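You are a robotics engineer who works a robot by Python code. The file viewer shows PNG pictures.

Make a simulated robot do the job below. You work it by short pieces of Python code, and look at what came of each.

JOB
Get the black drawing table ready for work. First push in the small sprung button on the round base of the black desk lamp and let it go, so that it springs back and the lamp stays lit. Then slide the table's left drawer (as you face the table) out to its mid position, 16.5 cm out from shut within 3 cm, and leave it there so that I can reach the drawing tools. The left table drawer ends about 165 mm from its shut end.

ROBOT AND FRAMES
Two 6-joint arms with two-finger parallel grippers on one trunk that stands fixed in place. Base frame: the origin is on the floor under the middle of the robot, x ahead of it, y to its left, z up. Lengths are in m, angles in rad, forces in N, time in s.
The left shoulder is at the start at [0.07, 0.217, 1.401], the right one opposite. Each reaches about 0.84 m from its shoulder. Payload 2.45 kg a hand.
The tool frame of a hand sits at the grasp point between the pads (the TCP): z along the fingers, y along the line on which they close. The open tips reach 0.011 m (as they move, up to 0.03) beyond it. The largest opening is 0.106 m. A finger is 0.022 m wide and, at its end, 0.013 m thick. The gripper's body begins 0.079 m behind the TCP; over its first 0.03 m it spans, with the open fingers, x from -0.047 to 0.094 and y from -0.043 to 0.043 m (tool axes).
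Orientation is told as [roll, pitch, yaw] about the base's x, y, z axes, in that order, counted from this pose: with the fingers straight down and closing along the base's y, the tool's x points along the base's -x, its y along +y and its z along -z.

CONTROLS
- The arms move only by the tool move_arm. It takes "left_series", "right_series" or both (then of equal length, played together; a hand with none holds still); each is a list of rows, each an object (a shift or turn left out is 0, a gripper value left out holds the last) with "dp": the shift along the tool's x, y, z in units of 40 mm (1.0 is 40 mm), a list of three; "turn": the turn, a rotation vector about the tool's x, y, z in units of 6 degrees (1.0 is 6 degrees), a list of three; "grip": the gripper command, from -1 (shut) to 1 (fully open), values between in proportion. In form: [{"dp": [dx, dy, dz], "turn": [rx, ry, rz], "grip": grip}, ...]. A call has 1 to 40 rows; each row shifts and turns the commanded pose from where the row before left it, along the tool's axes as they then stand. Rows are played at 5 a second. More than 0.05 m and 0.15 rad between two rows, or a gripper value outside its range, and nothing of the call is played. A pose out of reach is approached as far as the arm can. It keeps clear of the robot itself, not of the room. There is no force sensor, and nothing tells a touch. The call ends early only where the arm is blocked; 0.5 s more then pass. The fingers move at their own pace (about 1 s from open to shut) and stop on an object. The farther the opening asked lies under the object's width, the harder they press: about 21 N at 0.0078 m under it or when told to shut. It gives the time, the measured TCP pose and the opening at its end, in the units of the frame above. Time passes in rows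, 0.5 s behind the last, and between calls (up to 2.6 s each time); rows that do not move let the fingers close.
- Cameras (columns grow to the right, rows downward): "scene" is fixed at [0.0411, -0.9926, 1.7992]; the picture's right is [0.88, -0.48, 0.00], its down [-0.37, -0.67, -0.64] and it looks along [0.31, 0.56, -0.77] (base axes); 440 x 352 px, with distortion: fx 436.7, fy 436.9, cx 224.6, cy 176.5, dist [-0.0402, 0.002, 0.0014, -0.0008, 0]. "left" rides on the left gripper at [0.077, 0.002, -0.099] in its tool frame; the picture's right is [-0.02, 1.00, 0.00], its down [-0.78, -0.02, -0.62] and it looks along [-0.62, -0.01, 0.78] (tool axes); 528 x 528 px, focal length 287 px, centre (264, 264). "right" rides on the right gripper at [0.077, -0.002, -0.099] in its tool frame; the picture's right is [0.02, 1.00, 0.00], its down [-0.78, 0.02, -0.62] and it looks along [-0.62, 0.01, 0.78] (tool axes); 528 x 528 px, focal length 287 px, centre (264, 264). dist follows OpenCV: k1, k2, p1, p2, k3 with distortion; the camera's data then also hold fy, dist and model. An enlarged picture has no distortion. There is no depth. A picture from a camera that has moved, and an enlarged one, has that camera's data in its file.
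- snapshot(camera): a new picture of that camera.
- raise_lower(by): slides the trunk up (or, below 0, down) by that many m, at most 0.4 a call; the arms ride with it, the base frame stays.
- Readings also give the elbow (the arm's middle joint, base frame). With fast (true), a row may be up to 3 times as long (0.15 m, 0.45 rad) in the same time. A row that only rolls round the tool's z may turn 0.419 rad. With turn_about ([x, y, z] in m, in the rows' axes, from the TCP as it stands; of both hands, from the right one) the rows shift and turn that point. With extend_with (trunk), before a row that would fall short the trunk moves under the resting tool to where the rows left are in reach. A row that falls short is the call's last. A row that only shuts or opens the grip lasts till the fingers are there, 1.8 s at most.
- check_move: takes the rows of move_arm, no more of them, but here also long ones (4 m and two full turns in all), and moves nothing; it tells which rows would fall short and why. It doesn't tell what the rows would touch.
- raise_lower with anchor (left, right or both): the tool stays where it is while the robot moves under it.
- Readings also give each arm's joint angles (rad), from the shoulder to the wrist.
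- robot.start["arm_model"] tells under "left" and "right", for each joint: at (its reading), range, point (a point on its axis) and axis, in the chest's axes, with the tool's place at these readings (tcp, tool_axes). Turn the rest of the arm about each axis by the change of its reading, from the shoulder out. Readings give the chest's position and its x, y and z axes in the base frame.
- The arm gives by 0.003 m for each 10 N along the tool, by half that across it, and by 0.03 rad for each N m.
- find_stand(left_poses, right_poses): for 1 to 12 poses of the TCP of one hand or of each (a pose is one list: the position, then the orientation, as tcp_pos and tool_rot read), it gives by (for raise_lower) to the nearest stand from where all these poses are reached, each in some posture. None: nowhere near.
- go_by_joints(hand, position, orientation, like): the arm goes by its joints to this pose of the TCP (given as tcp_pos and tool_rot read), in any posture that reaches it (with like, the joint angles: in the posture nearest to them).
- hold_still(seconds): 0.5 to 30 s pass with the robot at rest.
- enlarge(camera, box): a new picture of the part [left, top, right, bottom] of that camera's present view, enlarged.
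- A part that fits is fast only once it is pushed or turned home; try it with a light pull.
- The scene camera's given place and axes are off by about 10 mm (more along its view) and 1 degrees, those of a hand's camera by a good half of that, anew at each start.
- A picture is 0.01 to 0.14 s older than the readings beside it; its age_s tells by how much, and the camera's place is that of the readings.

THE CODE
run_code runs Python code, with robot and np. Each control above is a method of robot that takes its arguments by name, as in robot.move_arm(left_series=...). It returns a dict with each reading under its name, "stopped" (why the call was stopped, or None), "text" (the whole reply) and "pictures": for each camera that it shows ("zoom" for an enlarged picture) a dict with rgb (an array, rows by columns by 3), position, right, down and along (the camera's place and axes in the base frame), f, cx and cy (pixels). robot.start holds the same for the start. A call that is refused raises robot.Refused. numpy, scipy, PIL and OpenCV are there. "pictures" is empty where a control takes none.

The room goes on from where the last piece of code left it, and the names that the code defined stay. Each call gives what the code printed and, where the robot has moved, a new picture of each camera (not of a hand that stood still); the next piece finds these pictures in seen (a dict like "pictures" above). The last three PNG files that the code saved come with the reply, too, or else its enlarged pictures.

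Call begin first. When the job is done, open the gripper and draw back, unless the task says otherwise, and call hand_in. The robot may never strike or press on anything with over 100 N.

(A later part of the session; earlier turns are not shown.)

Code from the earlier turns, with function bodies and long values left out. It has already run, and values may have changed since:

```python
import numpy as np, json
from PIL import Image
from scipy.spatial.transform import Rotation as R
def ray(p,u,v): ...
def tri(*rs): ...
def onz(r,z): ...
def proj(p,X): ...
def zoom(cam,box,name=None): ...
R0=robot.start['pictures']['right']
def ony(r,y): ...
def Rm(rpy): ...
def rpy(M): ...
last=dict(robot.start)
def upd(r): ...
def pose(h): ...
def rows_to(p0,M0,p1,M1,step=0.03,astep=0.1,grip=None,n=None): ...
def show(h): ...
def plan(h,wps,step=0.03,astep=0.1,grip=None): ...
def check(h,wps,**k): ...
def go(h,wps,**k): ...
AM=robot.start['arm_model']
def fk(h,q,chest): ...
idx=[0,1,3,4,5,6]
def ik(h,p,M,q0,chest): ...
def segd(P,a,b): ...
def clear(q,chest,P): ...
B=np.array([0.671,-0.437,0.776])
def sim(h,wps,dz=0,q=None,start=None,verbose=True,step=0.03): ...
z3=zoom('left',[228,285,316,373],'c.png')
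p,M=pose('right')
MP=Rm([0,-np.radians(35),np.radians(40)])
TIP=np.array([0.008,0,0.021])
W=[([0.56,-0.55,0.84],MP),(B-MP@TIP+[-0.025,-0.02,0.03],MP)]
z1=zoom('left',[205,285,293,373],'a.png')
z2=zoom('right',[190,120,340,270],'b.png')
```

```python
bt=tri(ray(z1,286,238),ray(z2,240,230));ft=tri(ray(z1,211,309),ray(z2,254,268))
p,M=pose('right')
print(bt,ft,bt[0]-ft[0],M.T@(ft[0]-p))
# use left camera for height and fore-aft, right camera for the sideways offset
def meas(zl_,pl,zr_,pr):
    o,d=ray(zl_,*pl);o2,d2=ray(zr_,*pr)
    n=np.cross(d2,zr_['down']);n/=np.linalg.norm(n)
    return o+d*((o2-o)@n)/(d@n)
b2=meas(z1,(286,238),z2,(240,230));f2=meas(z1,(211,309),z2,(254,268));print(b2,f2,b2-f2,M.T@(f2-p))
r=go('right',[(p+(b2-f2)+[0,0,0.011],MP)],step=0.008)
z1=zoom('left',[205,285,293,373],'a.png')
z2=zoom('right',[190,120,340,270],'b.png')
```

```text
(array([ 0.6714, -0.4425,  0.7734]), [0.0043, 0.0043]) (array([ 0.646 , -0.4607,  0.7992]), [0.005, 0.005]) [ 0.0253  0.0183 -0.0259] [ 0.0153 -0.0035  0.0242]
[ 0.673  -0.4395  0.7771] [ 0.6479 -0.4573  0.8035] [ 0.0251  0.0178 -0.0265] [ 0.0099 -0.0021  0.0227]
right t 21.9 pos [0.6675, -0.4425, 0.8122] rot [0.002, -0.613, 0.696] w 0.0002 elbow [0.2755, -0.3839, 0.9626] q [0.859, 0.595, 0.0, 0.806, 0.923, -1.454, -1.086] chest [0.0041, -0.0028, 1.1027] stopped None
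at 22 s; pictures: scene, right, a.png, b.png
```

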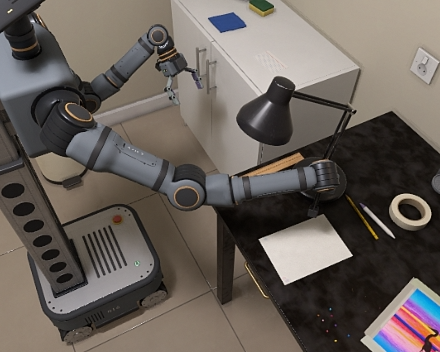

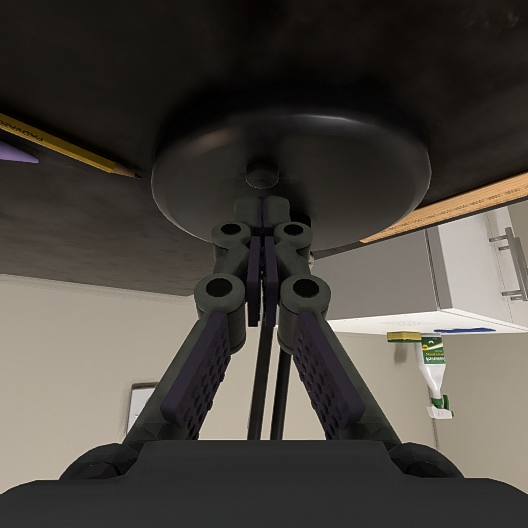

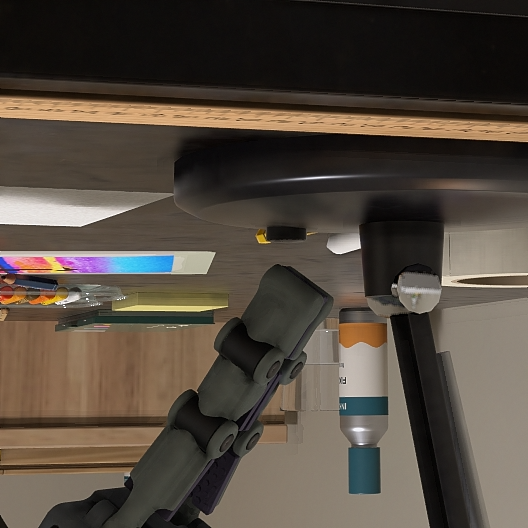

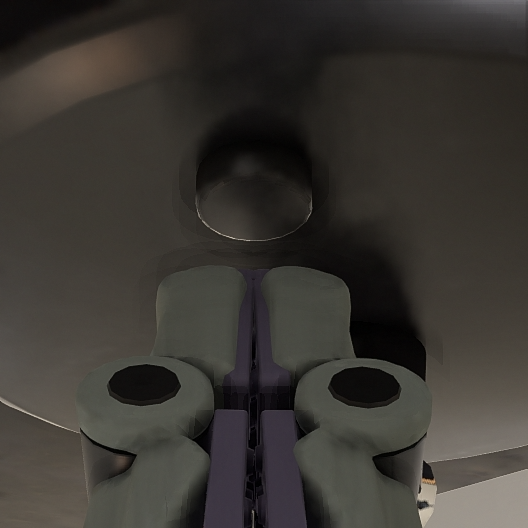

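```python
def shift(h,d,n=1,grip=None,pad=0):
    p,M=pose(h)
    rows=rows_to(p,M,p+np.array(d,float),M,n=n,grip=grip)+[{} for _ in range(pad)]
    r=upd(robot.move_arm(**{h+'_series':rows}));show(h)
    if r['stopped']: print(r['text'])
    return r
r=shift('right',[0,0,-0.010],n=4)
z1=zoom('left',[228,300,278,350],'a.png')
z2=zoom('right',[218,150,306,238],'b.png')
```

```text
right t 23.0 pos [0.6667, -0.4429, 0.8044] rot [0.0, -0.613, 0.696] w 0.0002 elbow [0.2767, -0.3827, 0.9636] q [0.853, 0.592, 0.0, 0.787, 0.927, -1.433, -1.101] chest [0.0041, -0.0027, 1.1028] stopped None
at 23 s; pictures: scene, right, a.png, b.png
```

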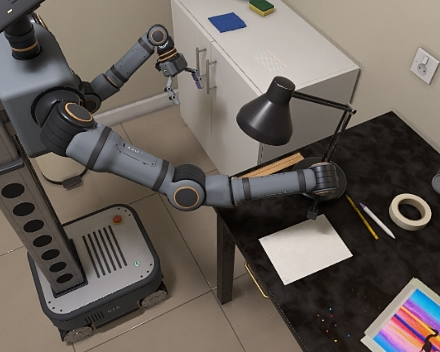

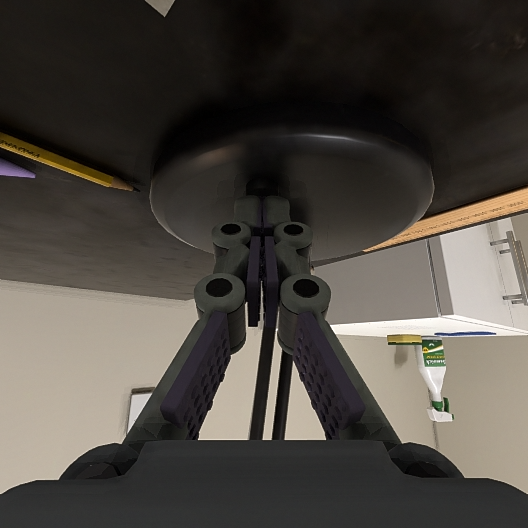

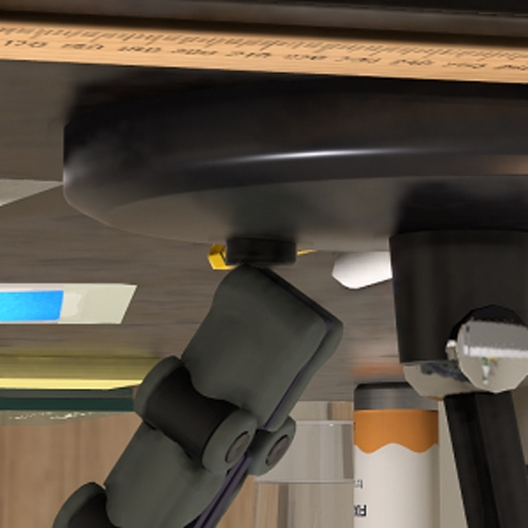

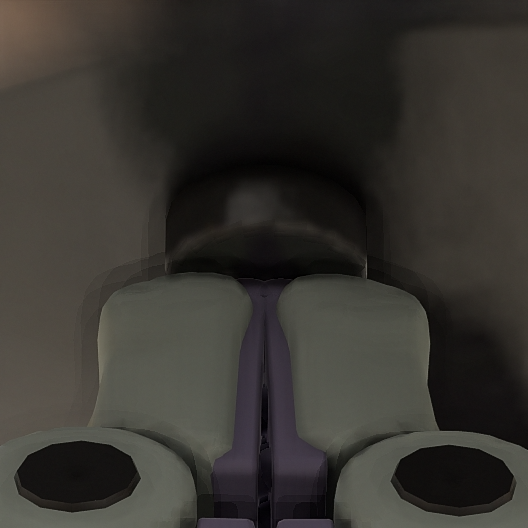

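```python
r=shift('right',[0.001,0.0005,-0.006],n=4,pad=1)
z1=zoom('left',[228,300,278,350],'a.png')
z2=zoom('right',[218,150,306,238],'b.png')
```

```text
right t 24.1 pos [0.6666, -0.4429, 0.8007] rot [-0.004, -0.613, 0.695] w 0.0002 elbow [0.2772, -0.3778, 0.9661] q [0.862, 0.586, 0.0, 0.764, 0.918, -1.424, -1.114] chest [0.0015, 0.0001, 1.1034] stopped None
at 24 s; pictures: scene, a.png, b.png
```

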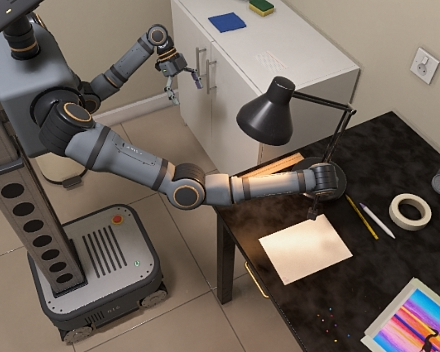

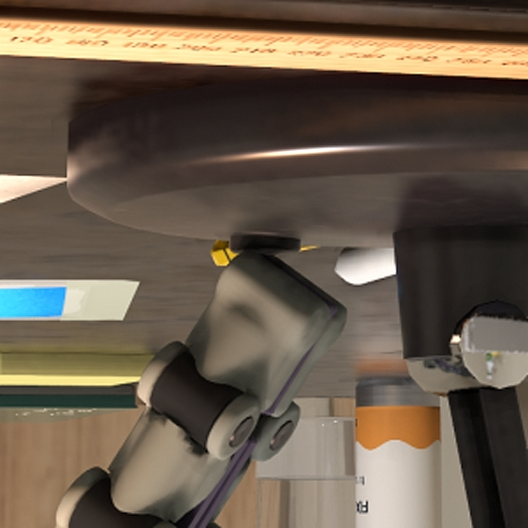

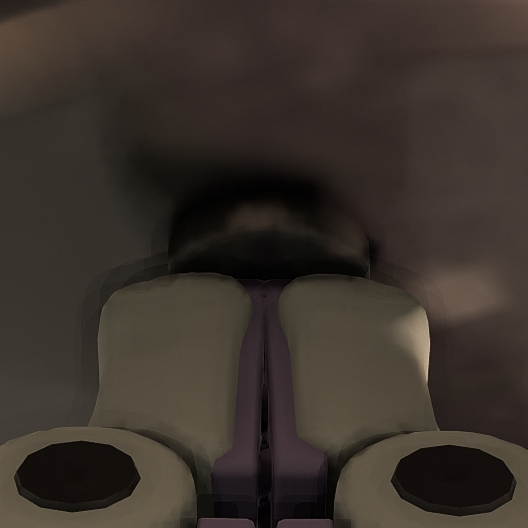

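```python
r=shift('right',[-0.002,-0.002,0.02],n=3)
z1=zoom('left',[228,300,278,350],'a.png')
r=go('right',[([0.635,-0.47,0.83],MP),([0.54,-0.57,0.86],MP)],step=0.02)
L4=robot.snapshot(camera='left')['pictures']['left'];Image.fromarray(L4['rgb']).save('b.png')
```

```text
right t 25.1 pos [0.666, -0.4431, 0.8148] rot [0.0, -0.612, 0.695] w 0.0002 elbow [0.2747, -0.3866, 0.9636] q [0.857, 0.602, 0.0, 0.819, 0.927, -1.461, -1.079] chest [0.0037, -0.001, 1.1021] stopped None
right t 27.8 pos [0.5405, -0.5708, 0.8616] rot [0.001, -0.613, 0.702] w 0.0002 elbow [0.1714, -0.4729, 0.993] q [0.564, 1.045, 0.0, 0.986, 1.414, -1.545, -1.157] chest [0.0034, -0.0015, 1.1021] stopped None
at 28 s; pictures: scene, right, a.png, b.png
```

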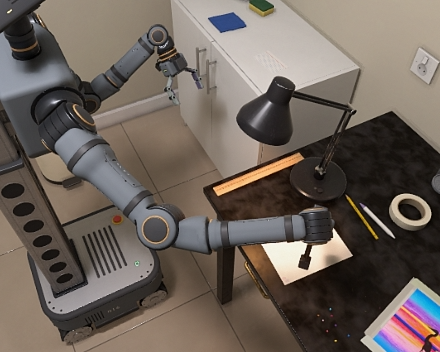

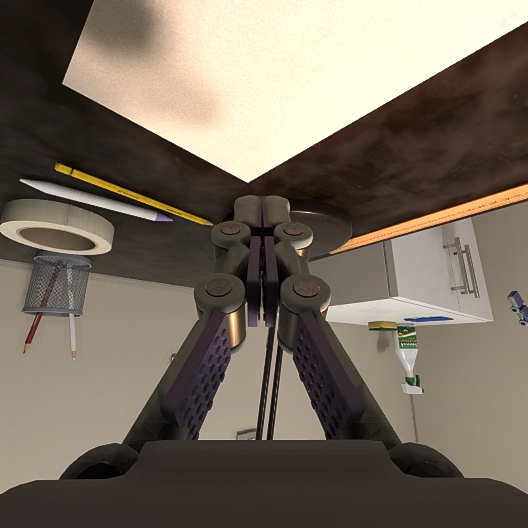

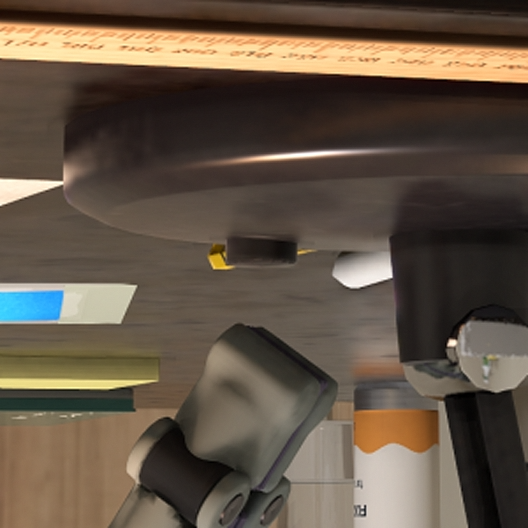

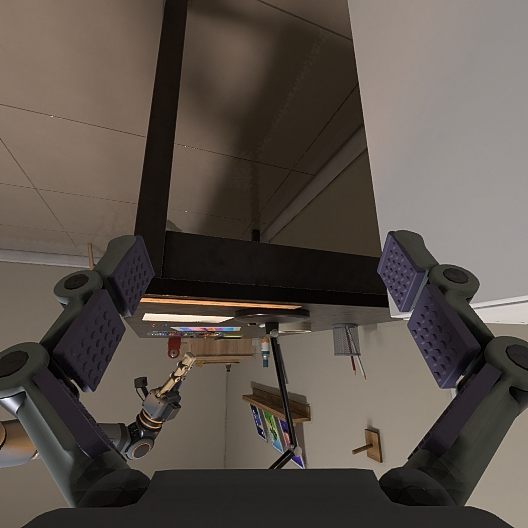

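```python
def Mh(tilt,side,az=0):
    # fingers along +x tilted down by tilt (deg); camera on +y (side=1) or -y (side=-1)
    t=np.radians(tilt);z=np.array([np.cos(t),0,-np.sin(t)]);x=np.array([0,side,0.]);y=np.cross(z,x)
    return R.from_euler('z',np.radians(az)).as_matrix()@np.c_[x,y,z]
print(onz(ray(R0,484,159),0.748),onz(ray(R0,0,152),0.748))
for zs in(1.05,1.1,1.15,1.2):
  for tilt in(0,20):
    for side in(1,-1):
      for q0 in([0,0.7,0,0.9,0.3,0.5,0],[0,0.7,0,0.9,2.5,-1,0],[0,0.7,0,0.9,-2.5,-1,0]):
        ch=np.array([0.003,-0.001,zs]);out=[];q=q0
        for x in(0.375,0.29,0.21,0.14):
            q,e=ik('right',np.array([x,-0.56,0.68]),Mh(tilt,side),q,ch);out.append((q,e))
        if max(e for q,e in out[:3])<1e-3: print(zs,tilt,side,out[0][0].round(2),out[2][0].round(2),out[3][0].round(2),round(out[3][1],3))
```

```text
[ 0.3716 -0.2587  0.748 ] [ 0.3753 -0.7721  0.748 ]
1.1 0 1 [-0.61  0.87  0.    1.17 -2.56 -0.92 -1.18] [-1.01  0.87  0.    1.18 -2.4  -1.29 -1.26] [-1.07  0.81  0.    1.08 -2.45 -1.44 -1.22] 0.0
1.1 0 -1 [-0.61  0.87  0.    1.16 -2.56 -0.92  1.96] [-1.01  0.87  0.    1.18 -2.4  -1.29  1.88] [-1.07  0.81  0.    1.08 -2.45 -1.44  1.92] 0.0
1.15 0 1 [-0.37  0.7   0.    0.85 -2.86 -1.02 -1.05] [-0.73  0.71  0.    0.86 -2.68 -1.33 -1.12] [-0.77  0.66  0.    0.72 -2.7  -1.5  -1.09] 0.0
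1.15 0 -1 [-0.37  0.7   0.    0.85 -2.86 -1.02  2.09] [-0.73  0.71  0.    0.86 -2.68 -1.33  2.02] [-0.77  0.66  0.    0.72 -2.7  -1.5   2.05] 0.0
1.15 20 1 [-0.68  0.96  0.    1.27  0.53  0.56  2.04] [-1.14  0.99  0.    1.31  0.82  0.95  1.84] [-1.15  0.9   0.    1.25  0.74  0.96  1.85] 0.035
1.15 20 1 [-0.68  0.96  0.    1.27 -2.62 -0.56 -1.1 ] [-1.14  0.99  0.    1.31 -2.32 -0.95 -1.3 ] [-1.15  0.88  0.    1.17 -2.47 -1.1  -1.22] 0.007
1.15 20 -1 [-0.68  0.95  0.    1.27  0.52  0.56 -1.1 ] [-1.14  0.99  0.    1.31  0.82  0.95 -1.3 ] [-1.15  0.9   0.    1.25  0.74  0.96 -1.29] 0.035
1.15 20 -1 [-0.68  0.95  0.    1.27 -2.62 -0.56  2.04] [-1.14  0.99  0.    1.31 -2.33 -0.95  1.84] [-1.15  0.88  0.    1.17 -2.47 -1.1   1.92] 0.007
1.2 20 1 [-0.45  0.77  0.    1.    0.11  0.65  2.24] [-0.85  0.79  0.    1.04  0.43  0.94  2.03] [-1.02  0.79  0.    1.12  0.56  0.96  1.93] 0.025
1.2 20 -1 [-0.45  0.77  0.    1.    0.11  0.65 -0.9 ] [-0.85  0.79  0.    1.04  0.43  0.94 -1.11] [-1.02  0.79  0.    1.12  0.56  0.96 -1.21] 0.025
at 28 s; pictures: none, as the robot has not moved
```

```python
rg=np.array(AM['right']['range'])
def margin(q): return min(np.min((q-rg[:,0])[idx]),np.min((rg[:,1]-q)[idx]))
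res=[]
for zs in(1.08,1.12,1.16,1.2,1.24):
  for tilt in(0,10,20,28):
    for az in(0,-12):
      for fl,q0 in enumerate(([0,0.7,0,0.9,0.3,0.5,0],[0,0.7,0,0.9,-2.5,-1,0])):
        ch=np.array([0.003,-0.001,zs]);out=[];q=q0;M=Mh(tilt,1,az)
        for p in(np.array([0.375,-0.56,0.68]),np.array([0.21,-0.56,0.68]),np.array([0.21,-0.56,0.68])-0.05*M[:,2]):
            q,e=ik('right',p,M,q,ch);out.append((q,e))
            if e>1e-3: break
        if max(e for q,e in out)<1e-3: res.append((round(min(margin(q) for q,e in out),2),zs,tilt,az,fl,out[0][0].round(2),out[2][0].round(2)))
for x in sorted(res,key=lambda x:-x[0])[:25]: print(*x)
```

```text
0.28 1.16 0 -12 1 [-0.43  0.64  0.    0.99 -2.58 -0.88 -1.31] [-0.86  0.62  0.    0.99 -2.47 -1.29 -1.29]
0.19 1.2 10 -12 1 [-0.4   0.64  0.    0.97 -2.67 -0.71 -1.25] [-0.88  0.64  0.    1.04 -2.49 -1.11 -1.29]
0.17 1.12 0 0 1 [-0.52  0.79  0.    1.05 -2.69 -0.95 -1.12] [-0.95  0.76  0.    1.   -2.53 -1.4  -1.18]
0.11 1.24 28 -12 0 [-0.43  0.69  0.    1.08  0.3   0.34  2.08] [-1.04  0.78  0.    1.28  0.81  0.74  1.77]
0.1 1.12 0 -12 1 [-0.59  0.76  0.    1.23 -2.34 -0.82 -1.45] [-1.06  0.73  0.    1.23 -2.28 -1.28 -1.4 ]
0.08 1.24 28 0 0 [-0.35  0.72  0.    0.9  -0.17  0.57  2.43] [-0.95  0.81  0.    1.08  0.43  0.88  2.03]
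0.07 1.16 10 -12 1 [-0.57  0.75  0.    1.21 -2.4  -0.64 -1.4 ] [-1.08  0.76  0.    1.27 -2.28 -1.1  -1.41]
0.06 1.2 0 -12 1 [-0.21  0.55  0.    0.64 -2.81 -1.02 -1.19] [-0.61  0.53  0.    0.64 -2.65 -1.39 -1.18]
0.06 1.2 20 -12 1 [-0.53  0.74  0.    1.18 -2.53 -0.46 -1.3 ] [-1.09  0.79  0.    1.3  -2.27 -0.91 -1.41]
0.05 1.2 20 -12 0 [-0.53  0.74  0.    1.18  0.61  0.46  1.84] [-1.09  0.79  0.    1.3   0.87  0.91  1.73]
0.05 1.24 20 -12 0 [-0.35  0.62  0.    0.92  0.3   0.55  2.02] [-0.89  0.66  0.    1.08  0.62  0.91  1.86]
0.04 1.16 10 0 1 [-0.5   0.78  0.    1.04 -2.82 -0.79 -1.04] [-0.98  0.79  0.    1.04 -2.57 -1.22 -1.18]
0.02 1.24 20 -12 1 [-0.35  0.62  0.    0.92 -2.84 -0.55 -1.13] [-0.89  0.66  0.    1.08 -2.52 -0.91 -1.28]
0.02 1.24 28 -12 1 [-0.43  0.69  0.    1.08 -2.84 -0.34 -1.06] [-1.04  0.78  0.    1.28 -2.33 -0.74 -1.37]
at 28 s; pictures: none, as the robot has not moved
```

```python
r=upd(robot.raise_lower(by=0.2));show('right')
W=[([0.45,-0.60,0.90],[0,-0.35,0.45]),([0.33,-0.60,0.84],[0,-0.2,0.3]),([0.20,-0.58,0.74],[0,-0.1,0.2]),([0.12,-0.56,0.66],[0,-0.1,0.1])]
q,st=sim('right',W);check('right',W)
ch=np.array(last['chest position'])
for side in(1,-1):
    qf,e=ik('right',np.array([0.26,-0.56,0.68+ch[2]-1.14]),Mh(0,side,-6),[-0.8,0.7,0,0.9,-2.5,-1,0],ch);print(qf,e)
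    for s in np.linspace(0,1,9):
        qq=q+(qf-q)*s;p,M,pts=fk('right',qq,ch);print(round(s,2),p.round(2),M[:,2].round(2),'cam',(p+M@[0.09,0,-0.1]).round(2),'elb',pts[3].round(2))
```

```text
right t 30.9 pos [0.5404, -0.5706, 1.0605] rot [0.001, -0.611, 0.701] w 0.0002 elbow [0.1739, -0.4722, 1.1936] q [0.564, 1.049, 0.0, 0.991, 1.415, -1.548, -1.154] chest [0.0027, -0.002, 1.3008] stopped None
[ 0.527 -0.575  1.038] [ 0.48  1.06  0.    1.01  1.42 -1.49 -1.13] 0.0 [0.166 0.161 0.108 0.153] elb [ 0.16 -0.48  1.19]
[ 0.515 -0.579  1.015] [ 0.38  1.09  0.    1.05  1.45 -1.43 -1.1 ] 0.0 [0.176 0.16  0.105 0.157] elb [ 0.15 -0.48  1.18]
[ 0.502 -0.583  0.992] [ 0.28  1.11  0.    1.08  1.47 -1.37 -1.06] 0.0 [0.185 0.158 0.107 0.163] elb [ 0.13 -0.48  1.18]
[ 0.489 -0.587  0.969] [ 0.2   1.12  0.    1.1   1.48 -1.31 -1.03] 0.0 [0.193 0.154 0.111 0.171] elb [ 0.12 -0.49  1.18]
[ 0.476 -0.592  0.946] [ 0.13  1.13  0.    1.12  1.47 -1.26 -1.  ] 0.0 [0.199 0.15  0.119 0.181] elb [ 0.12 -0.49  1.18]
[ 0.463 -0.596  0.923] [ 0.07  1.12  0.    1.12  1.45 -1.22 -0.96] 0.0 [0.203 0.147 0.128 0.193] elb [ 0.11 -0.49  1.17]
[ 0.45 -0.6   0.9 ] [ 0.03  1.11  0.    1.12  1.42 -1.18 -0.93] 0.0 [0.206 0.146 0.136 0.205] elb [ 0.1  -0.48  1.17]
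[ 0.426 -0.6    0.888] [-0.12  1.18  0.    1.19  1.5  -1.1  -0.87] 0.0 [0.226 0.15  0.144 0.217] elb [ 0.08 -0.49  1.19]
[ 0.402 -0.6    0.876] [-0.29  1.26  0.    1.25  1.6  -0.99 -0.82] 0.0 [0.243 0.155 0.152 0.231] elb [ 0.07 -0.5   1.21]
[ 0.378 -0.6    0.864] [-0.48  1.36  0.    1.3   1.72 -0.87 -0.79] 0.0 [0.256 0.163 0.161 0.246] elb [ 0.07 -0.51  1.23]
[ 0.354 -0.6    0.852] [-0.78  1.57  0.    1.34  2.03 -0.64 -0.82] 0.0002 [0.256 0.172 0.172 0.262] elb [ 0.09 -0.51  1.28]
[ 0.33 -0.6   0.84] [-0.84  1.57  0.    1.35  2.03 -0.61 -0.8 ] 0.0056 [0.259 0.183 0.183 0.279] elb [ 0.09 -0.51  1.28]
[ 0.308 -0.597  0.823] [-0.92  1.57  0.    1.36  2.05 -0.55 -0.79] 0.0064 [0.262 0.195 0.195 0.298] elb [ 0.09 -0.51  1.28]
[ 0.287 -0.593  0.807] [-0.99  1.57  0.    1.38  2.07 -0.49 -0.79] 0.0055 [0.265 0.209 0.209 0.317] elb [ 0.09 -0.51  1.28]
[ 0.265 -0.59   0.79 ] [-1.06  1.57  0.    1.4   2.08 -0.42 -0.79] 0.0029 [0.269 0.224 0.225 0.338] elb [ 0.08 -0.51  1.28]
[ 0.243 -0.587  0.773] [-1.02  1.47  0.    1.41  1.89 -0.45 -0.68] 0.0 [0.287 0.241 0.241 0.358] elb [ 0.06 -0.51  1.26]
[ 0.222 -0.583  0.757] [-0.95  1.34  0.    1.4   1.71 -0.5  -0.62] 0.0 [0.305 0.259 0.259 0.379] elb [ 0.03 -0.51  1.24]
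[ 0.2  -0.58  0.74] [-0.92  1.25  0.    1.38  1.6  -0.53 -0.6 ] 0.0 [0.319 0.278 0.278 0.4  ] elb [ 0.01 -0.5   1.22]
[ 0.18  -0.575  0.72 ] [-0.87  1.14  0.    1.35  1.51 -0.55 -0.6 ] 0.0 [0.334 0.299 0.3   0.424] elb [-0.01 -0.49  1.2 ]
[ 0.16 -0.57  0.7 ] [-0.84  1.05  0.    1.3   1.46 -0.55 -0.63] 0.0 [0.348 0.321 0.323 0.449] elb [-0.02 -0.47  1.18]
[ 0.14  -0.565  0.68 ] [-0.8   0.96  0.    1.25  1.42 -0.55 -0.67] 0.0 [0.361 0.343 0.346 0.474] elb [-0.03 -0.46  1.16]
[ 0.12 -0.56  0.66] [-0.77  0.88  0.    1.18  1.41 -0.54 -0.73] 0.0 [0.373 0.364 0.37  0.499] elb [-0.04 -0.45  1.14]
right hand would fall short: row 11, 12, 13 (row 11: the arm can't take that pose from this posture; short by 0.013 m and 0.017 rad; another posture of the arm reaches the last pose; with extend_with the robot looks for a place from which the rows are in reach)
[-0.766   0.7426  0.      1.0865 -2.4959 -1.1255 -1.2653] 3.2176291366081008e-12
0.0 [ 0.12 -0.56  0.66] [ 0.1   0.01 -1.  ] cam [ 0.02 -0.57  0.75] elb [-0.04 -0.45  1.14]
0.12 [ 0.07 -0.6   0.66] [-0.09 -0.19 -0.98] cam [ 0.01 -0.63  0.77] elb [-0.04 -0.44  1.14]
0.25 [ 0.05 -0.65  0.68] [-0.18 -0.45 -0.87] cam [ 0.02 -0.68  0.81] elb [-0.05 -0.44  1.14]
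0.38 [ 0.05 -0.71  0.71] [-0.14 -0.71 -0.69] cam [ 0.06 -0.7   0.85] elb [-0.05 -0.44  1.14]
0.5 [ 0.08 -0.74  0.76] [ 0.03 -0.89 -0.46] cam [ 0.11 -0.69  0.88] elb [-0.05 -0.43  1.13]
0.62 [ 0.13 -0.75  0.8 ] [ 0.3  -0.92 -0.24] cam [ 0.16 -0.66  0.9 ] elb [-0.05 -0.43  1.13]
0.75 [ 0.19 -0.72  0.84] [ 0.61 -0.79 -0.06] cam [ 0.19 -0.6   0.89] elb [-0.06 -0.43  1.13]
0.88 [ 0.24 -0.65  0.85] [ 0.87 -0.5   0.02] cam [ 0.19 -0.52  0.87] elb [-0.06 -0.42  1.13]
1.0 [ 0.26 -0.56  0.84] [ 0.99 -0.1   0.  ] cam [ 0.17 -0.46  0.84] elb [-0.06 -0.42  1.12]
[-0.7653  0.7423  0.      1.0855 -2.4966 -1.1257  1.8768] 3.175805525562088e-10
0.0 [ 0.12 -0.56  0.66] [ 0.1   0.01 -1.  ] cam [ 0.02 -0.57  0.75] elb [-0.04 -0.45  1.14]
0.12 [ 0.07 -0.6   0.66] [-0.09 -0.19 -0.98] cam [-0.01 -0.6   0.77] elb [-0.04 -0.44  1.14]
0.25 [ 0.05 -0.65  0.68] [-0.18 -0.45 -0.87] cam [-0.02 -0.62  0.79] elb [-0.05 -0.44  1.14]
0.38 [ 0.05 -0.71  0.71] [-0.14 -0.71 -0.69] cam [-0.02 -0.65  0.81] elb [-0.05 -0.44  1.14]
0.5 [ 0.08 -0.74  0.76] [ 0.03 -0.89 -0.46] cam [-0.01 -0.67  0.83] elb [-0.05 -0.43  1.13]
0.62 [ 0.13 -0.75  0.8 ] [ 0.3  -0.92 -0.24] cam [ 0.02 -0.69  0.85] elb [-0.05 -0.43  1.13]
0.75 [ 0.19 -0.72  0.84] [ 0.61 -0.79 -0.06] cam [ 0.06 -0.69  0.86] elb [-0.06 -0.43  1.13]
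0.88 [ 0.24 -0.65  0.85] [ 0.87 -0.5   0.02] cam [ 0.11 -0.68  0.86] elb [-0.06 -0.42  1.13]
1.0 [ 0.26 -0.56  0.84] [ 0.99 -0.1  -0.  ] cam [ 0.15 -0.64  0.84] elb [-0.06 -0.42  1.12]
at 31 s; pictures: scene, right, left
```

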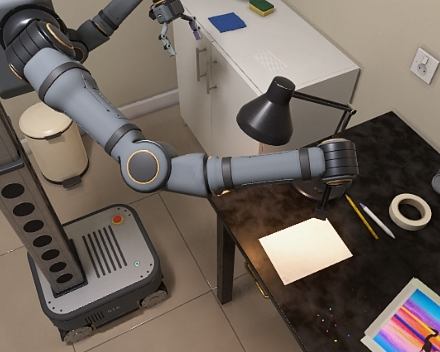

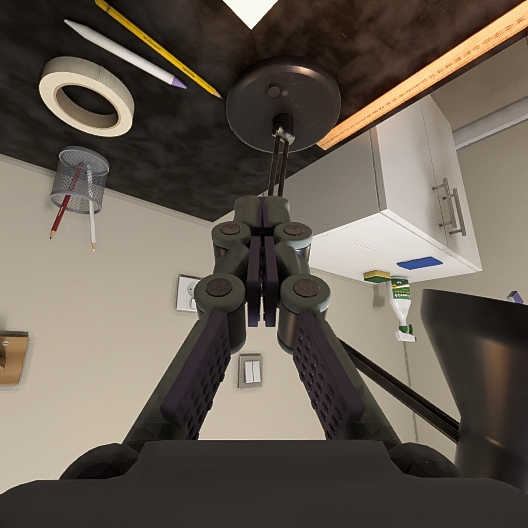

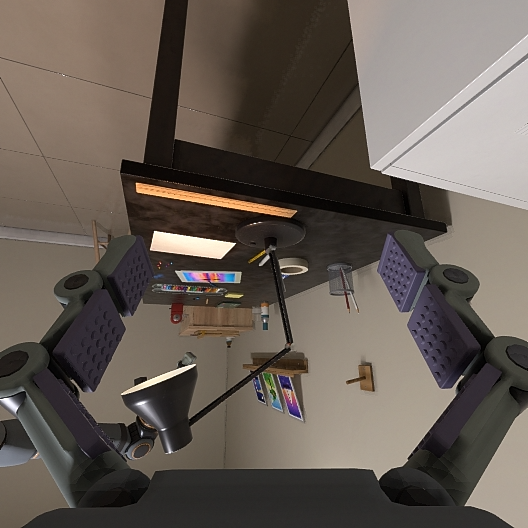

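```python
R3=seen['right'];L5=seen['left']
r=go('right',[([0.45,-0.59,0.89],[0,-0.35,0.45])],step=0.025)
r=upd(robot.raise_lower(by=0.08));show('right')
W=[([0.36,-0.57,0.87],[0,-0.2,0.3]),([0.22,-0.56,0.79],[0,-0.1,0.2]),([0.13,-0.56,0.74],[0,-0.1,0.1])]
q,st=sim('right',W);check('right',W)
```

```text
right t 33.1 pos [0.4505, -0.5906, 0.8919] rot [-0.001, -0.354, 0.453] w 0.0002 elbow [0.0944, -0.4854, 1.1701] q [-0.033, 1.127, 0.0, 1.18, 1.445, -1.138, -0.899] chest [0.0035, -0.0011, 1.3004] stopped None
right t 34.7 pos [0.4497, -0.5906, 0.9714] rot [-0.001, -0.354, 0.453] w 0.0002 elbow [0.0939, -0.4855, 1.2513] q [-0.033, 1.124, 0.0, 1.176, 1.443, -1.136, -0.902] chest [0.004, -0.0033, 1.38] stopped None
[ 0.432 -0.586  0.951] [-0.1   1.12  0.    1.21  1.43 -1.09 -0.85] 0.0 [0.236 0.145 0.115 0.18 ] elb [ 0.09 -0.49  1.25]
[ 0.414 -0.582  0.931] [-0.18  1.12  0.    1.24  1.42 -1.04 -0.8 ] 0.0 [0.242 0.139 0.12  0.189] elb [ 0.08 -0.49  1.25]
[ 0.396 -0.578  0.911] [-0.24  1.11  0.    1.26  1.4  -1.   -0.74] 0.0 [0.247 0.135 0.125 0.2  ] elb [ 0.07 -0.49  1.25]
[ 0.378 -0.574  0.89 ] [-0.29  1.09  0.    1.28  1.35 -0.97 -0.69] 0.0 [0.251 0.134 0.13  0.213] elb [ 0.06 -0.48  1.24]
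[ 0.36 -0.57  0.87] [-0.33  1.06  0.    1.28  1.3  -0.95 -0.65] 0.0 [0.254 0.137 0.136 0.227] elb [ 0.05 -0.48  1.23]
[ 0.337 -0.568  0.857] [-0.41  1.08  0.    1.31  1.32 -0.9  -0.62] 0.0 [0.267 0.149 0.149 0.246] elb [ 0.04 -0.48  1.24]
[ 0.313 -0.567  0.843] [-0.49  1.09  0.    1.33  1.33 -0.84 -0.6 ] 0.0 [0.279 0.163 0.163 0.266] elb [ 0.03 -0.48  1.24]
[ 0.29  -0.565  0.83 ] [-0.55  1.08  0.    1.34  1.34 -0.8  -0.58] 0.0 [0.29  0.179 0.179 0.287] elb [ 0.02 -0.48  1.25]
[ 0.267 -0.563  0.817] [-0.6   1.07  0.    1.34  1.33 -0.76 -0.57] 0.0 [0.3   0.196 0.196 0.307] elb [ 0.01 -0.48  1.25]
[ 0.243 -0.562  0.803] [-0.65  1.05  0.    1.33  1.32 -0.72 -0.56] 0.0 [0.31  0.214 0.214 0.328] elb [ 0.01 -0.48  1.24]
[ 0.22 -0.56  0.79] [-0.68  1.02  0.    1.32  1.3  -0.7  -0.56] 0.0 [0.32  0.233 0.233 0.35 ] elb [-0.   -0.47  1.24]
[ 0.198 -0.56   0.778] [-0.71  0.99  0.    1.3   1.31 -0.65 -0.58] 0.0 [0.331 0.255 0.255 0.373] elb [-0.01 -0.47  1.24]
[ 0.175 -0.56   0.765] [-0.73  0.96  0.    1.27  1.33 -0.62 -0.61] 0.0 [0.343 0.278 0.278 0.397] elb [-0.02 -0.46  1.23]
[ 0.152 -0.56   0.752] [-0.75  0.92  0.    1.23  1.35 -0.58 -0.65] 0.0 [0.354 0.301 0.301 0.42 ] elb [-0.03 -0.46  1.23]
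[ 0.13 -0.56  0.74] [-0.75  0.88  0.    1.18  1.38 -0.55 -0.71] 0.0 [0.365 0.324 0.324 0.444] elb [-0.04 -0.45  1.22]
every row is in reach
at 35 s; pictures: scene, right, left
```

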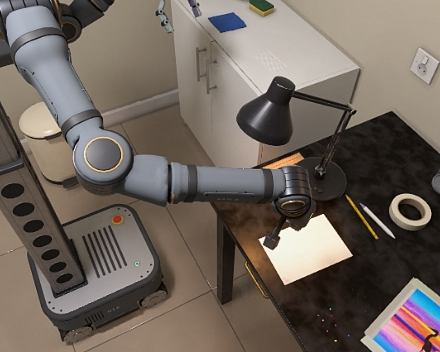

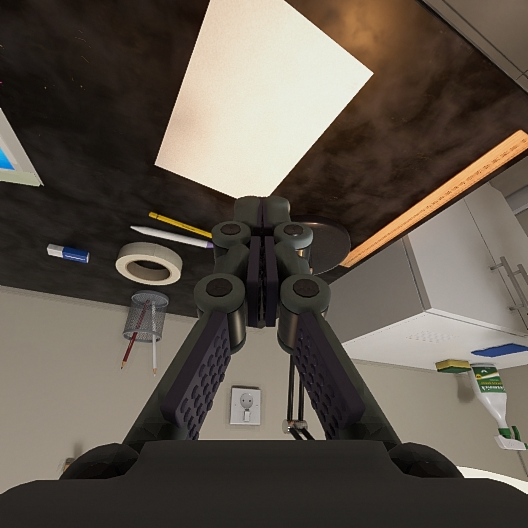

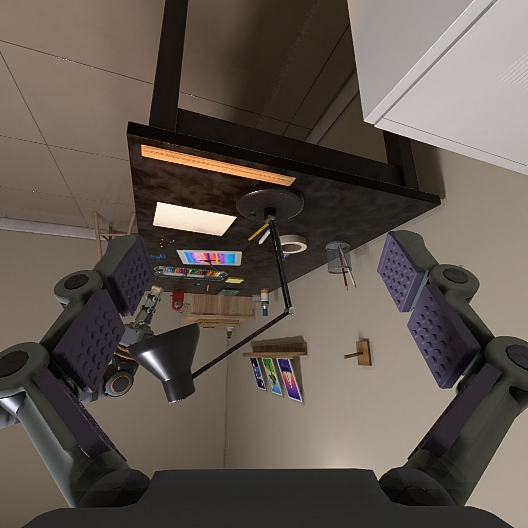

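```python
R4=seen['right']
r=go('right',W,step=0.025)
upd(robot.move_arm(right_series=[{'grip':1}]));show('right')
```

```text
right t 38.9 pos [0.1293, -0.5604, 0.7401] rot [-0.001, -0.102, 0.099] w 0.0002 elbow [-0.0403, -0.4485, 1.2227] q [-0.756, 0.881, 0.0, 1.185, 1.386, -0.546, -0.709] chest [0.002, -0.0024, 1.3816] stopped None
right t 40.3 pos [0.1296, -0.5608, 0.7405] rot [0.0, -0.095, 0.1] w 0.1053 elbow [-0.0399, -0.4493, 1.2228] q [-0.752, 0.883, 0.0, 1.185, 1.381, -0.553, -0.705] chest [0.002, -0.0025, 1.3816] stopped None
at 40 s; pictures: scene, right
```

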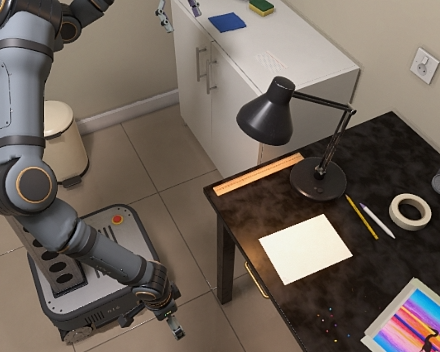

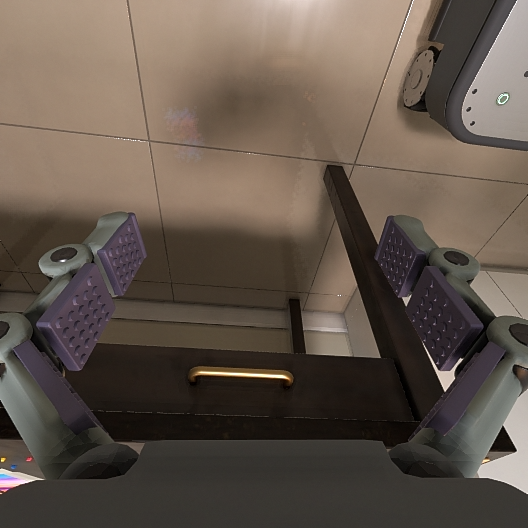

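```python
R5=seen['right'];S5=seen['scene']
zh=zoom('right',[170,310,310,450],'a.png')
zs0=zoom('scene',[220,235,300,315],'b.png')
im=np.clip((R5['rgb'][290:470].astype(float)/255)**0.5*255,0,255).astype(np.uint8)
Image.fromarray(im).resize((1056,360)).save('c.png')
print(tri(ray(R5,194,372),ray(R0,168,141)),tri(ray(R5,290,376),ray(R0,257,142)))
print('corner',tri(ray(R5,514,451),ray(R0,484,159)))
```

```text
(array([ 0.3805, -0.6147,  0.6749]), [0.0012, 0.0012]) (array([ 0.3791, -0.5008,  0.6738]), [0.0021, 0.0021])
corner (array([ 0.3722, -0.2576,  0.7463]), [0.0001, 0.0001])
at 40 s; pictures: a.png, b.png, c.png
```

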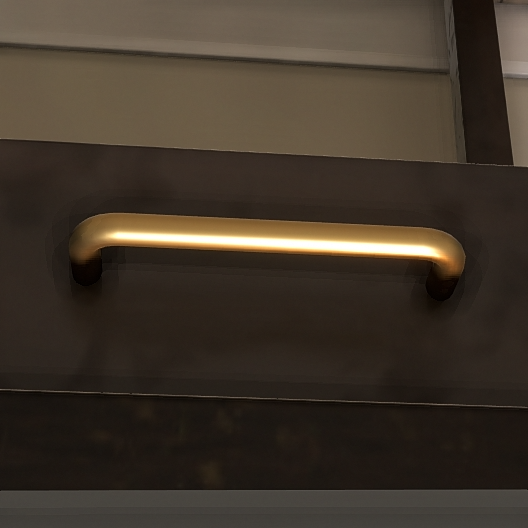

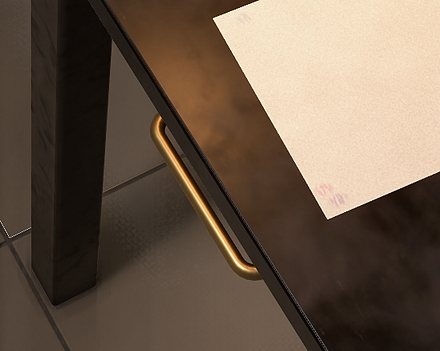

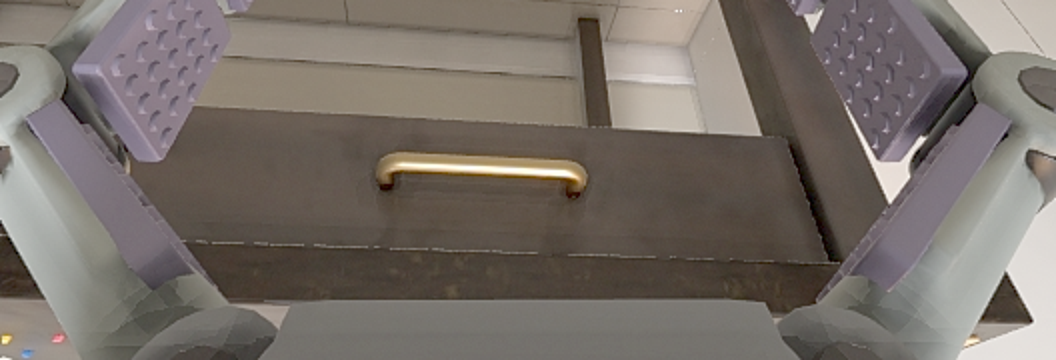

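```python
ch=np.array(last['chest position']);q=np.array(last['right_joint angles'])
MG=Mh(0,1,-5)
qf,e=ik('right',np.array([0.25,-0.556,0.677+ch[2]-1.14]),MG,[-0.8,0.7,0,0.9,-2.5,-1,-1.2],ch);print(qf,e)
WP=[]
for s in np.linspace(0,1,31)[1:]:
    qq=q+(qf-q)*s; qq[5]=q[5]+(qf[5]-q[5])*min(1,s*2)
    p,M,pts=fk('right',qq,ch);WP.append((p,M))
print(np.array([w[0] for w in WP])[::3])
rows=plan('right',WP,step=0.04,astep=0.14);print(len(rows))
c=robot.check_move(right_series=rows[:40]);print(c['text'])
```

```text
[-0.7701  0.7307  0.      1.0673 -2.5264 -1.1536 -1.2504] 1.7020359427909638e-14
[[ 0.1094 -0.5679  0.7402]
 [ 0.0583 -0.6033  0.7438]
 [ 0.0218 -0.6519  0.7654]
 [ 0.0076 -0.7034  0.8044]
 [ 0.019  -0.7452  0.8563]
 [ 0.0578 -0.7654  0.9058]
 [ 0.1158 -0.7581  0.9345]
 [ 0.1723 -0.7256  0.9505]
 [ 0.2181 -0.6721  0.9512]
 [ 0.2451 -0.6045  0.9362]]
45
every row is in reach
at 40 s; pictures: scene
```

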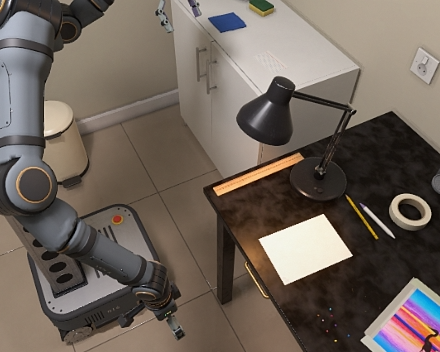

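```python
r=go('right',WP,step=0.04,astep=0.14)
R6=r['pictures'].get('right')
if R6 is not None: Image.fromarray(R6['rgb']).save('a.png')
p,M=pose('right')
if np.linalg.norm(p[:2]-[0.25,-0.556])<0.01 and last['right_joint angles'][4]<-2:
    r=upd(robot.raise_lower(by=float(0.677-p[2])));show('right');show('left')
```

```text
right t 50.6 pos [0.2472, -0.5553, 0.9219] rot [1.57, -0.001, -1.66] w 0.1053 elbow [-0.0685, -0.4175, 1.2108] q [-0.81, 0.745, 0.0, 1.105, -2.491, -1.157, -1.274] chest [0.0018, -0.0023, 1.3816] stopped None
right t 54.1 pos [0.2484, -0.5563, 0.677] rot [1.57, 0.001, -1.66] w 0.1053 elbow [-0.0676, -0.4176, 0.9639] q [-0.796, 0.737, 0.0, 1.091, -2.505, -1.159, -1.265] chest [0.0007, -0.0023, 1.1397] stopped None
left t 54.1 pos [0.499, 0.102, 0.8354] rot [-0.005, -0.603, -1.195] w 0.1059 elbow [0.1718, 0.2212, 0.8574] q [0.246, 0.012, 0.0, 1.925, 0.6, -1.868, -0.927] chest [0.0007, -0.0023, 1.1397] stopped None
at 54 s; pictures: scene, right, left
```

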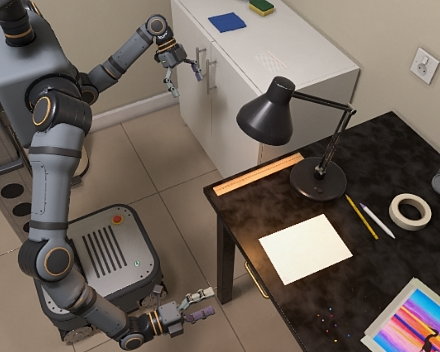

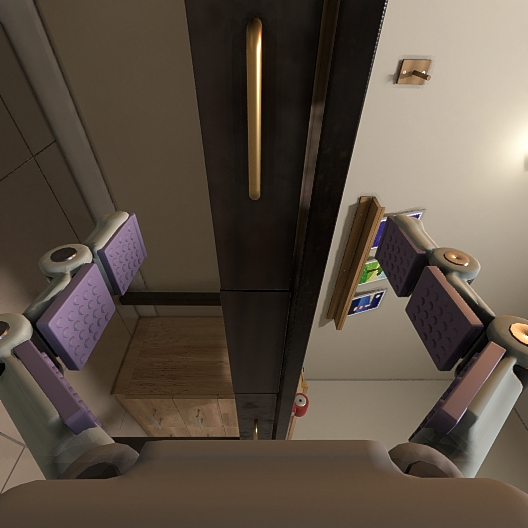

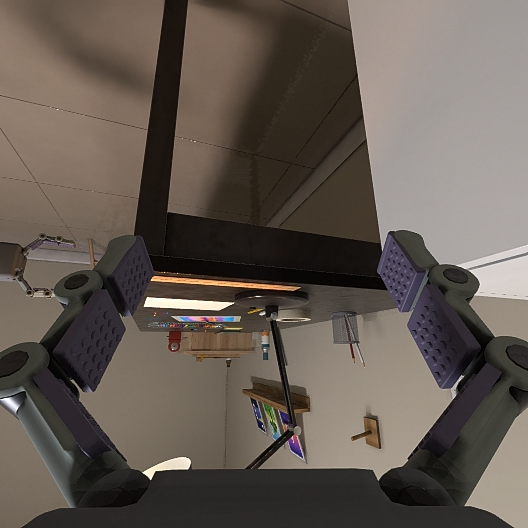

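```python
R7=seen['right']
z7=zoom('right',[150,5,360,215],'a.png')
WL=[([0.36,0.13,0.70],[0,-0.6,-1.4])]
sim('left',WL);c=check('left',WL)
if 'every row' in c['text']:
    r=go('left',WL)
    Lp=r['pictures']['left'];u=proj(Lp,[0.33,-0.556,0.68]);print(u)
    z8=zoom('left',[int(u[0])-50,int(u[1])-50,int(u[0])+50,int(u[1])+50],'b.png')
```

```text
[0.479 0.106 0.816] [ 0.17  0.03  0.    1.95  0.62 -1.84 -0.97] 0.0  elb [0.15 0.22 0.85]
[0.459 0.11  0.797] [ 0.09  0.06  0.    1.98  0.64 -1.8  -1.01] 0.0  elb [0.12 0.23 0.85]
[0.439 0.114 0.777] [ 0.02  0.08  0.    2.    0.67 -1.76 -1.06] 0.0  elb [0.1  0.24 0.84]
[0.42  0.118 0.758] [-0.06  0.11  0.    2.02  0.7  -1.72 -1.1 ] 0.0  elb [0.08 0.25 0.84]
[0.4   0.122 0.739] [-0.13  0.14  0.    2.03  0.72 -1.68 -1.15] 0.0  elb [0.06 0.26 0.84]
[0.38  0.126 0.719] [-0.2   0.17  0.    2.03  0.74 -1.63 -1.2 ] 0.0  elb [0.04 0.27 0.85]
[0.36 0.13 0.7 ] [-0.27  0.19  0.    2.03  0.77 -1.58 -1.26] 0.0  elb [0.02 0.27 0.85]
every row is in reach
left t 56.7 pos [0.362, 0.1324, 0.6997] rot [0.006, -0.6, -1.406] w 0.1059 elbow [0.0186, 0.2774, 0.8508] q [-0.276, 0.208, 0.0, 2.035, 0.778, -1.571, -1.258] chest [-0.0, -0.0007, 1.1379] stopped None
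Traceback (most recent call last):
  File "code28", line 8, in <module>
    Lp=r['pictures']['left'];u=proj(Lp,[0.33,-0.556,0.68]);print(u)
       ~~~~~~~~~~~~~^^^^^^^^
KeyError: 'left'
at 57 s; pictures: scene, left, a.png
```

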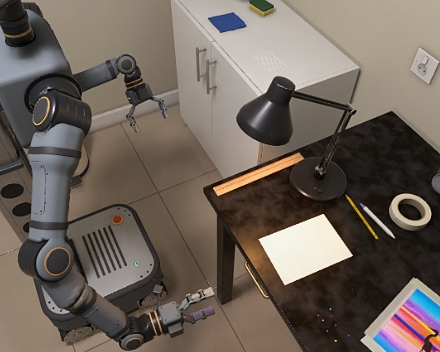

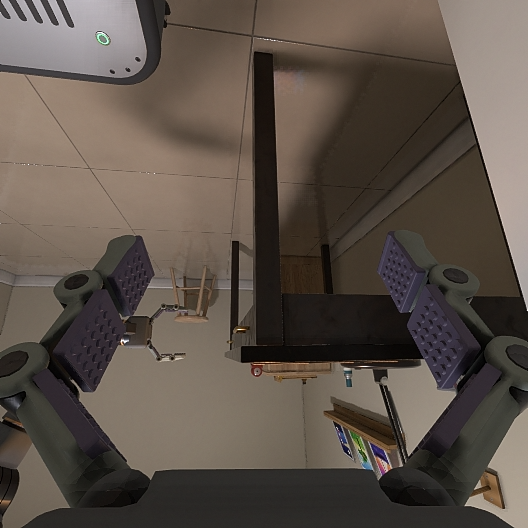

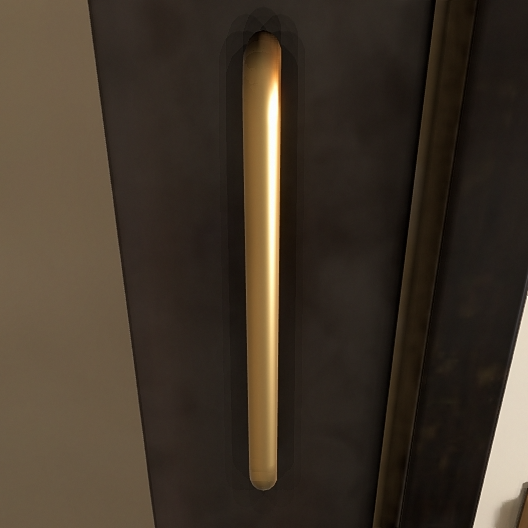

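```python
L6=seen['left']
upd(robot.move_arm(right_series=[{'grip':-0.15}]))
r=go('right',[([0.325,-0.556,0.675],MG)],step=0.02)
z8=zoom('left',[185,288,273,376],'b.png')
```

```text
right t 59.8 pos [0.3269, -0.5554, 0.6739] rot [1.573, 0.0, -1.659] w 0.0456 elbow [-0.0299, -0.4169, 0.9394] q [-0.602, 0.726, 0.0, 1.059, -2.59, -1.007, -1.237] chest [-0.0, -0.0007, 1.1379] stopped None
at 60 s; pictures: scene, right, b.png
```

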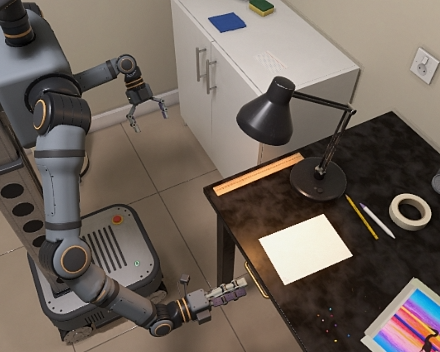

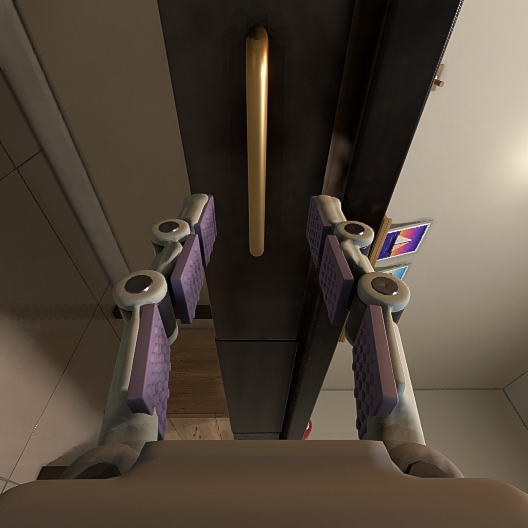

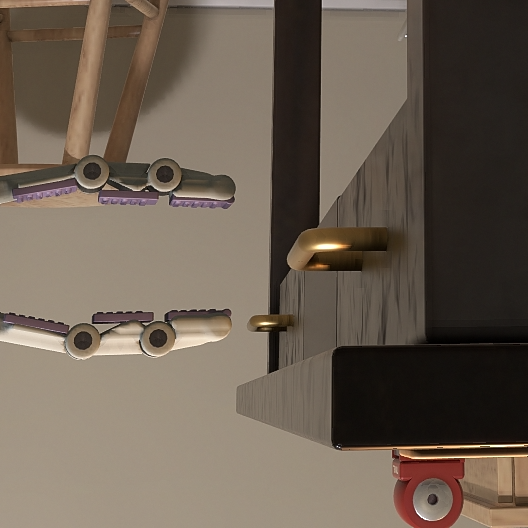

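```python
zA=z8
r=go('right',[([0.376,-0.556,0.6705],MG)],step=0.012)
z8=zoom('left',[185,288,273,376],'b.png')
```

```text
right t 61.3 pos [0.3763, -0.5574, 0.6716] rot [1.573, 0.0, -1.659] w 0.0456 elbow [-0.0036, -0.4081, 0.9226] q [-0.452, 0.7, 0.0, 0.995, -2.688, -0.93, -1.19] chest [0.0005, -0.0007, 1.1379] stopped None
at 61 s; pictures: scene, right, b.png
```

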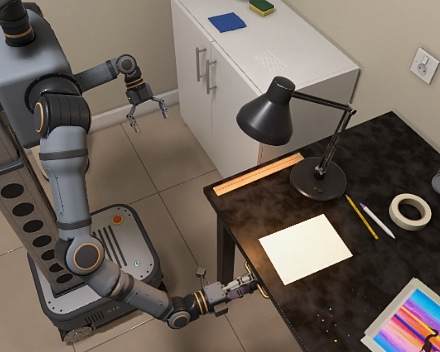

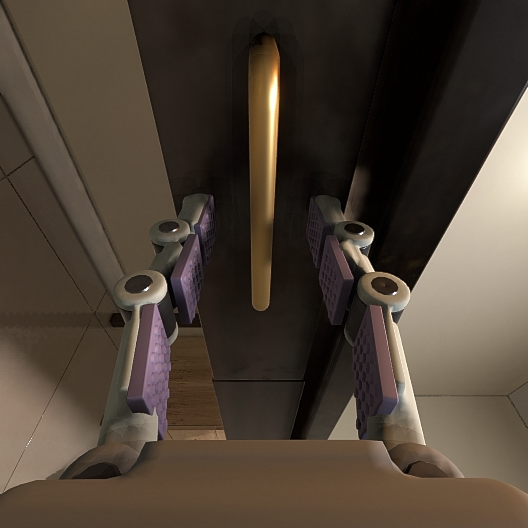

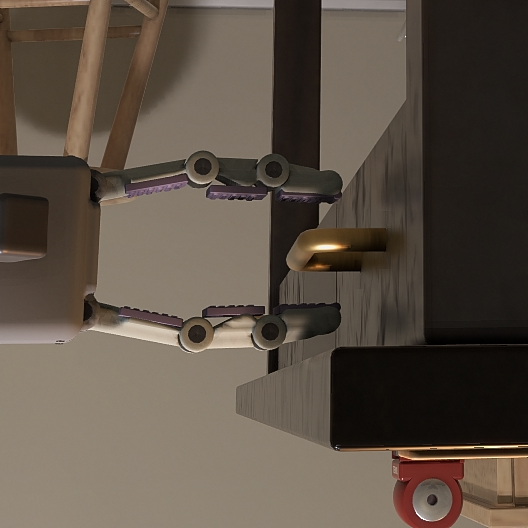

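```python
print(onz(ray(z8,331,447),0.748),onz(ray(z8,236,413),0.748))
upd(robot.move_arm(right_series=[{'grip':-1}]));show('right')
upd(robot.move_arm(right_series=[{},{}]));show('right')
PG=pose('right')[0].copy()
z9=zoom('left',[185,288,273,376],'a.png')
r=shift('right',[-0.025,0,0],n=6)
z10=zoom('left',[185,288,273,376],'b.png')
```

```text
[ 0.368  -0.0822  0.748 ] [ 0.3668 -0.9517  0.748 ]
right t 62.3 pos [0.376, -0.5577, 0.6716] rot [1.57, -0.002, -1.659] w 0.0099 elbow [-0.002, -0.409, 0.9236] q [-0.459, 0.703, 0.0, 1.004, -2.684, -0.922, -1.194] chest [0.0004, -0.0006, 1.1379] stopped None
right t 62.7 pos [0.376, -0.5577, 0.6716] rot [1.57, -0.002, -1.659] w 0.0099 elbow [-0.002, -0.409, 0.9236] q [-0.457, 0.703, 0.0, 1.002, -2.684, -0.923, -1.192] chest [0.0004, -0.0005, 1.1379] stopped None
right t 64.5 pos [0.3506, -0.5581, 0.6722] rot [1.567, -0.002, -1.662] w 0.0099 elbow [-0.0166, -0.4138, 0.931] q [-0.532, 0.716, 0.0, 1.033, -2.634, -0.962, -1.216] chest [0.0004, -0.0008, 1.1379] stopped None
at 64 s; pictures: scene, right, a.png, b.png
```

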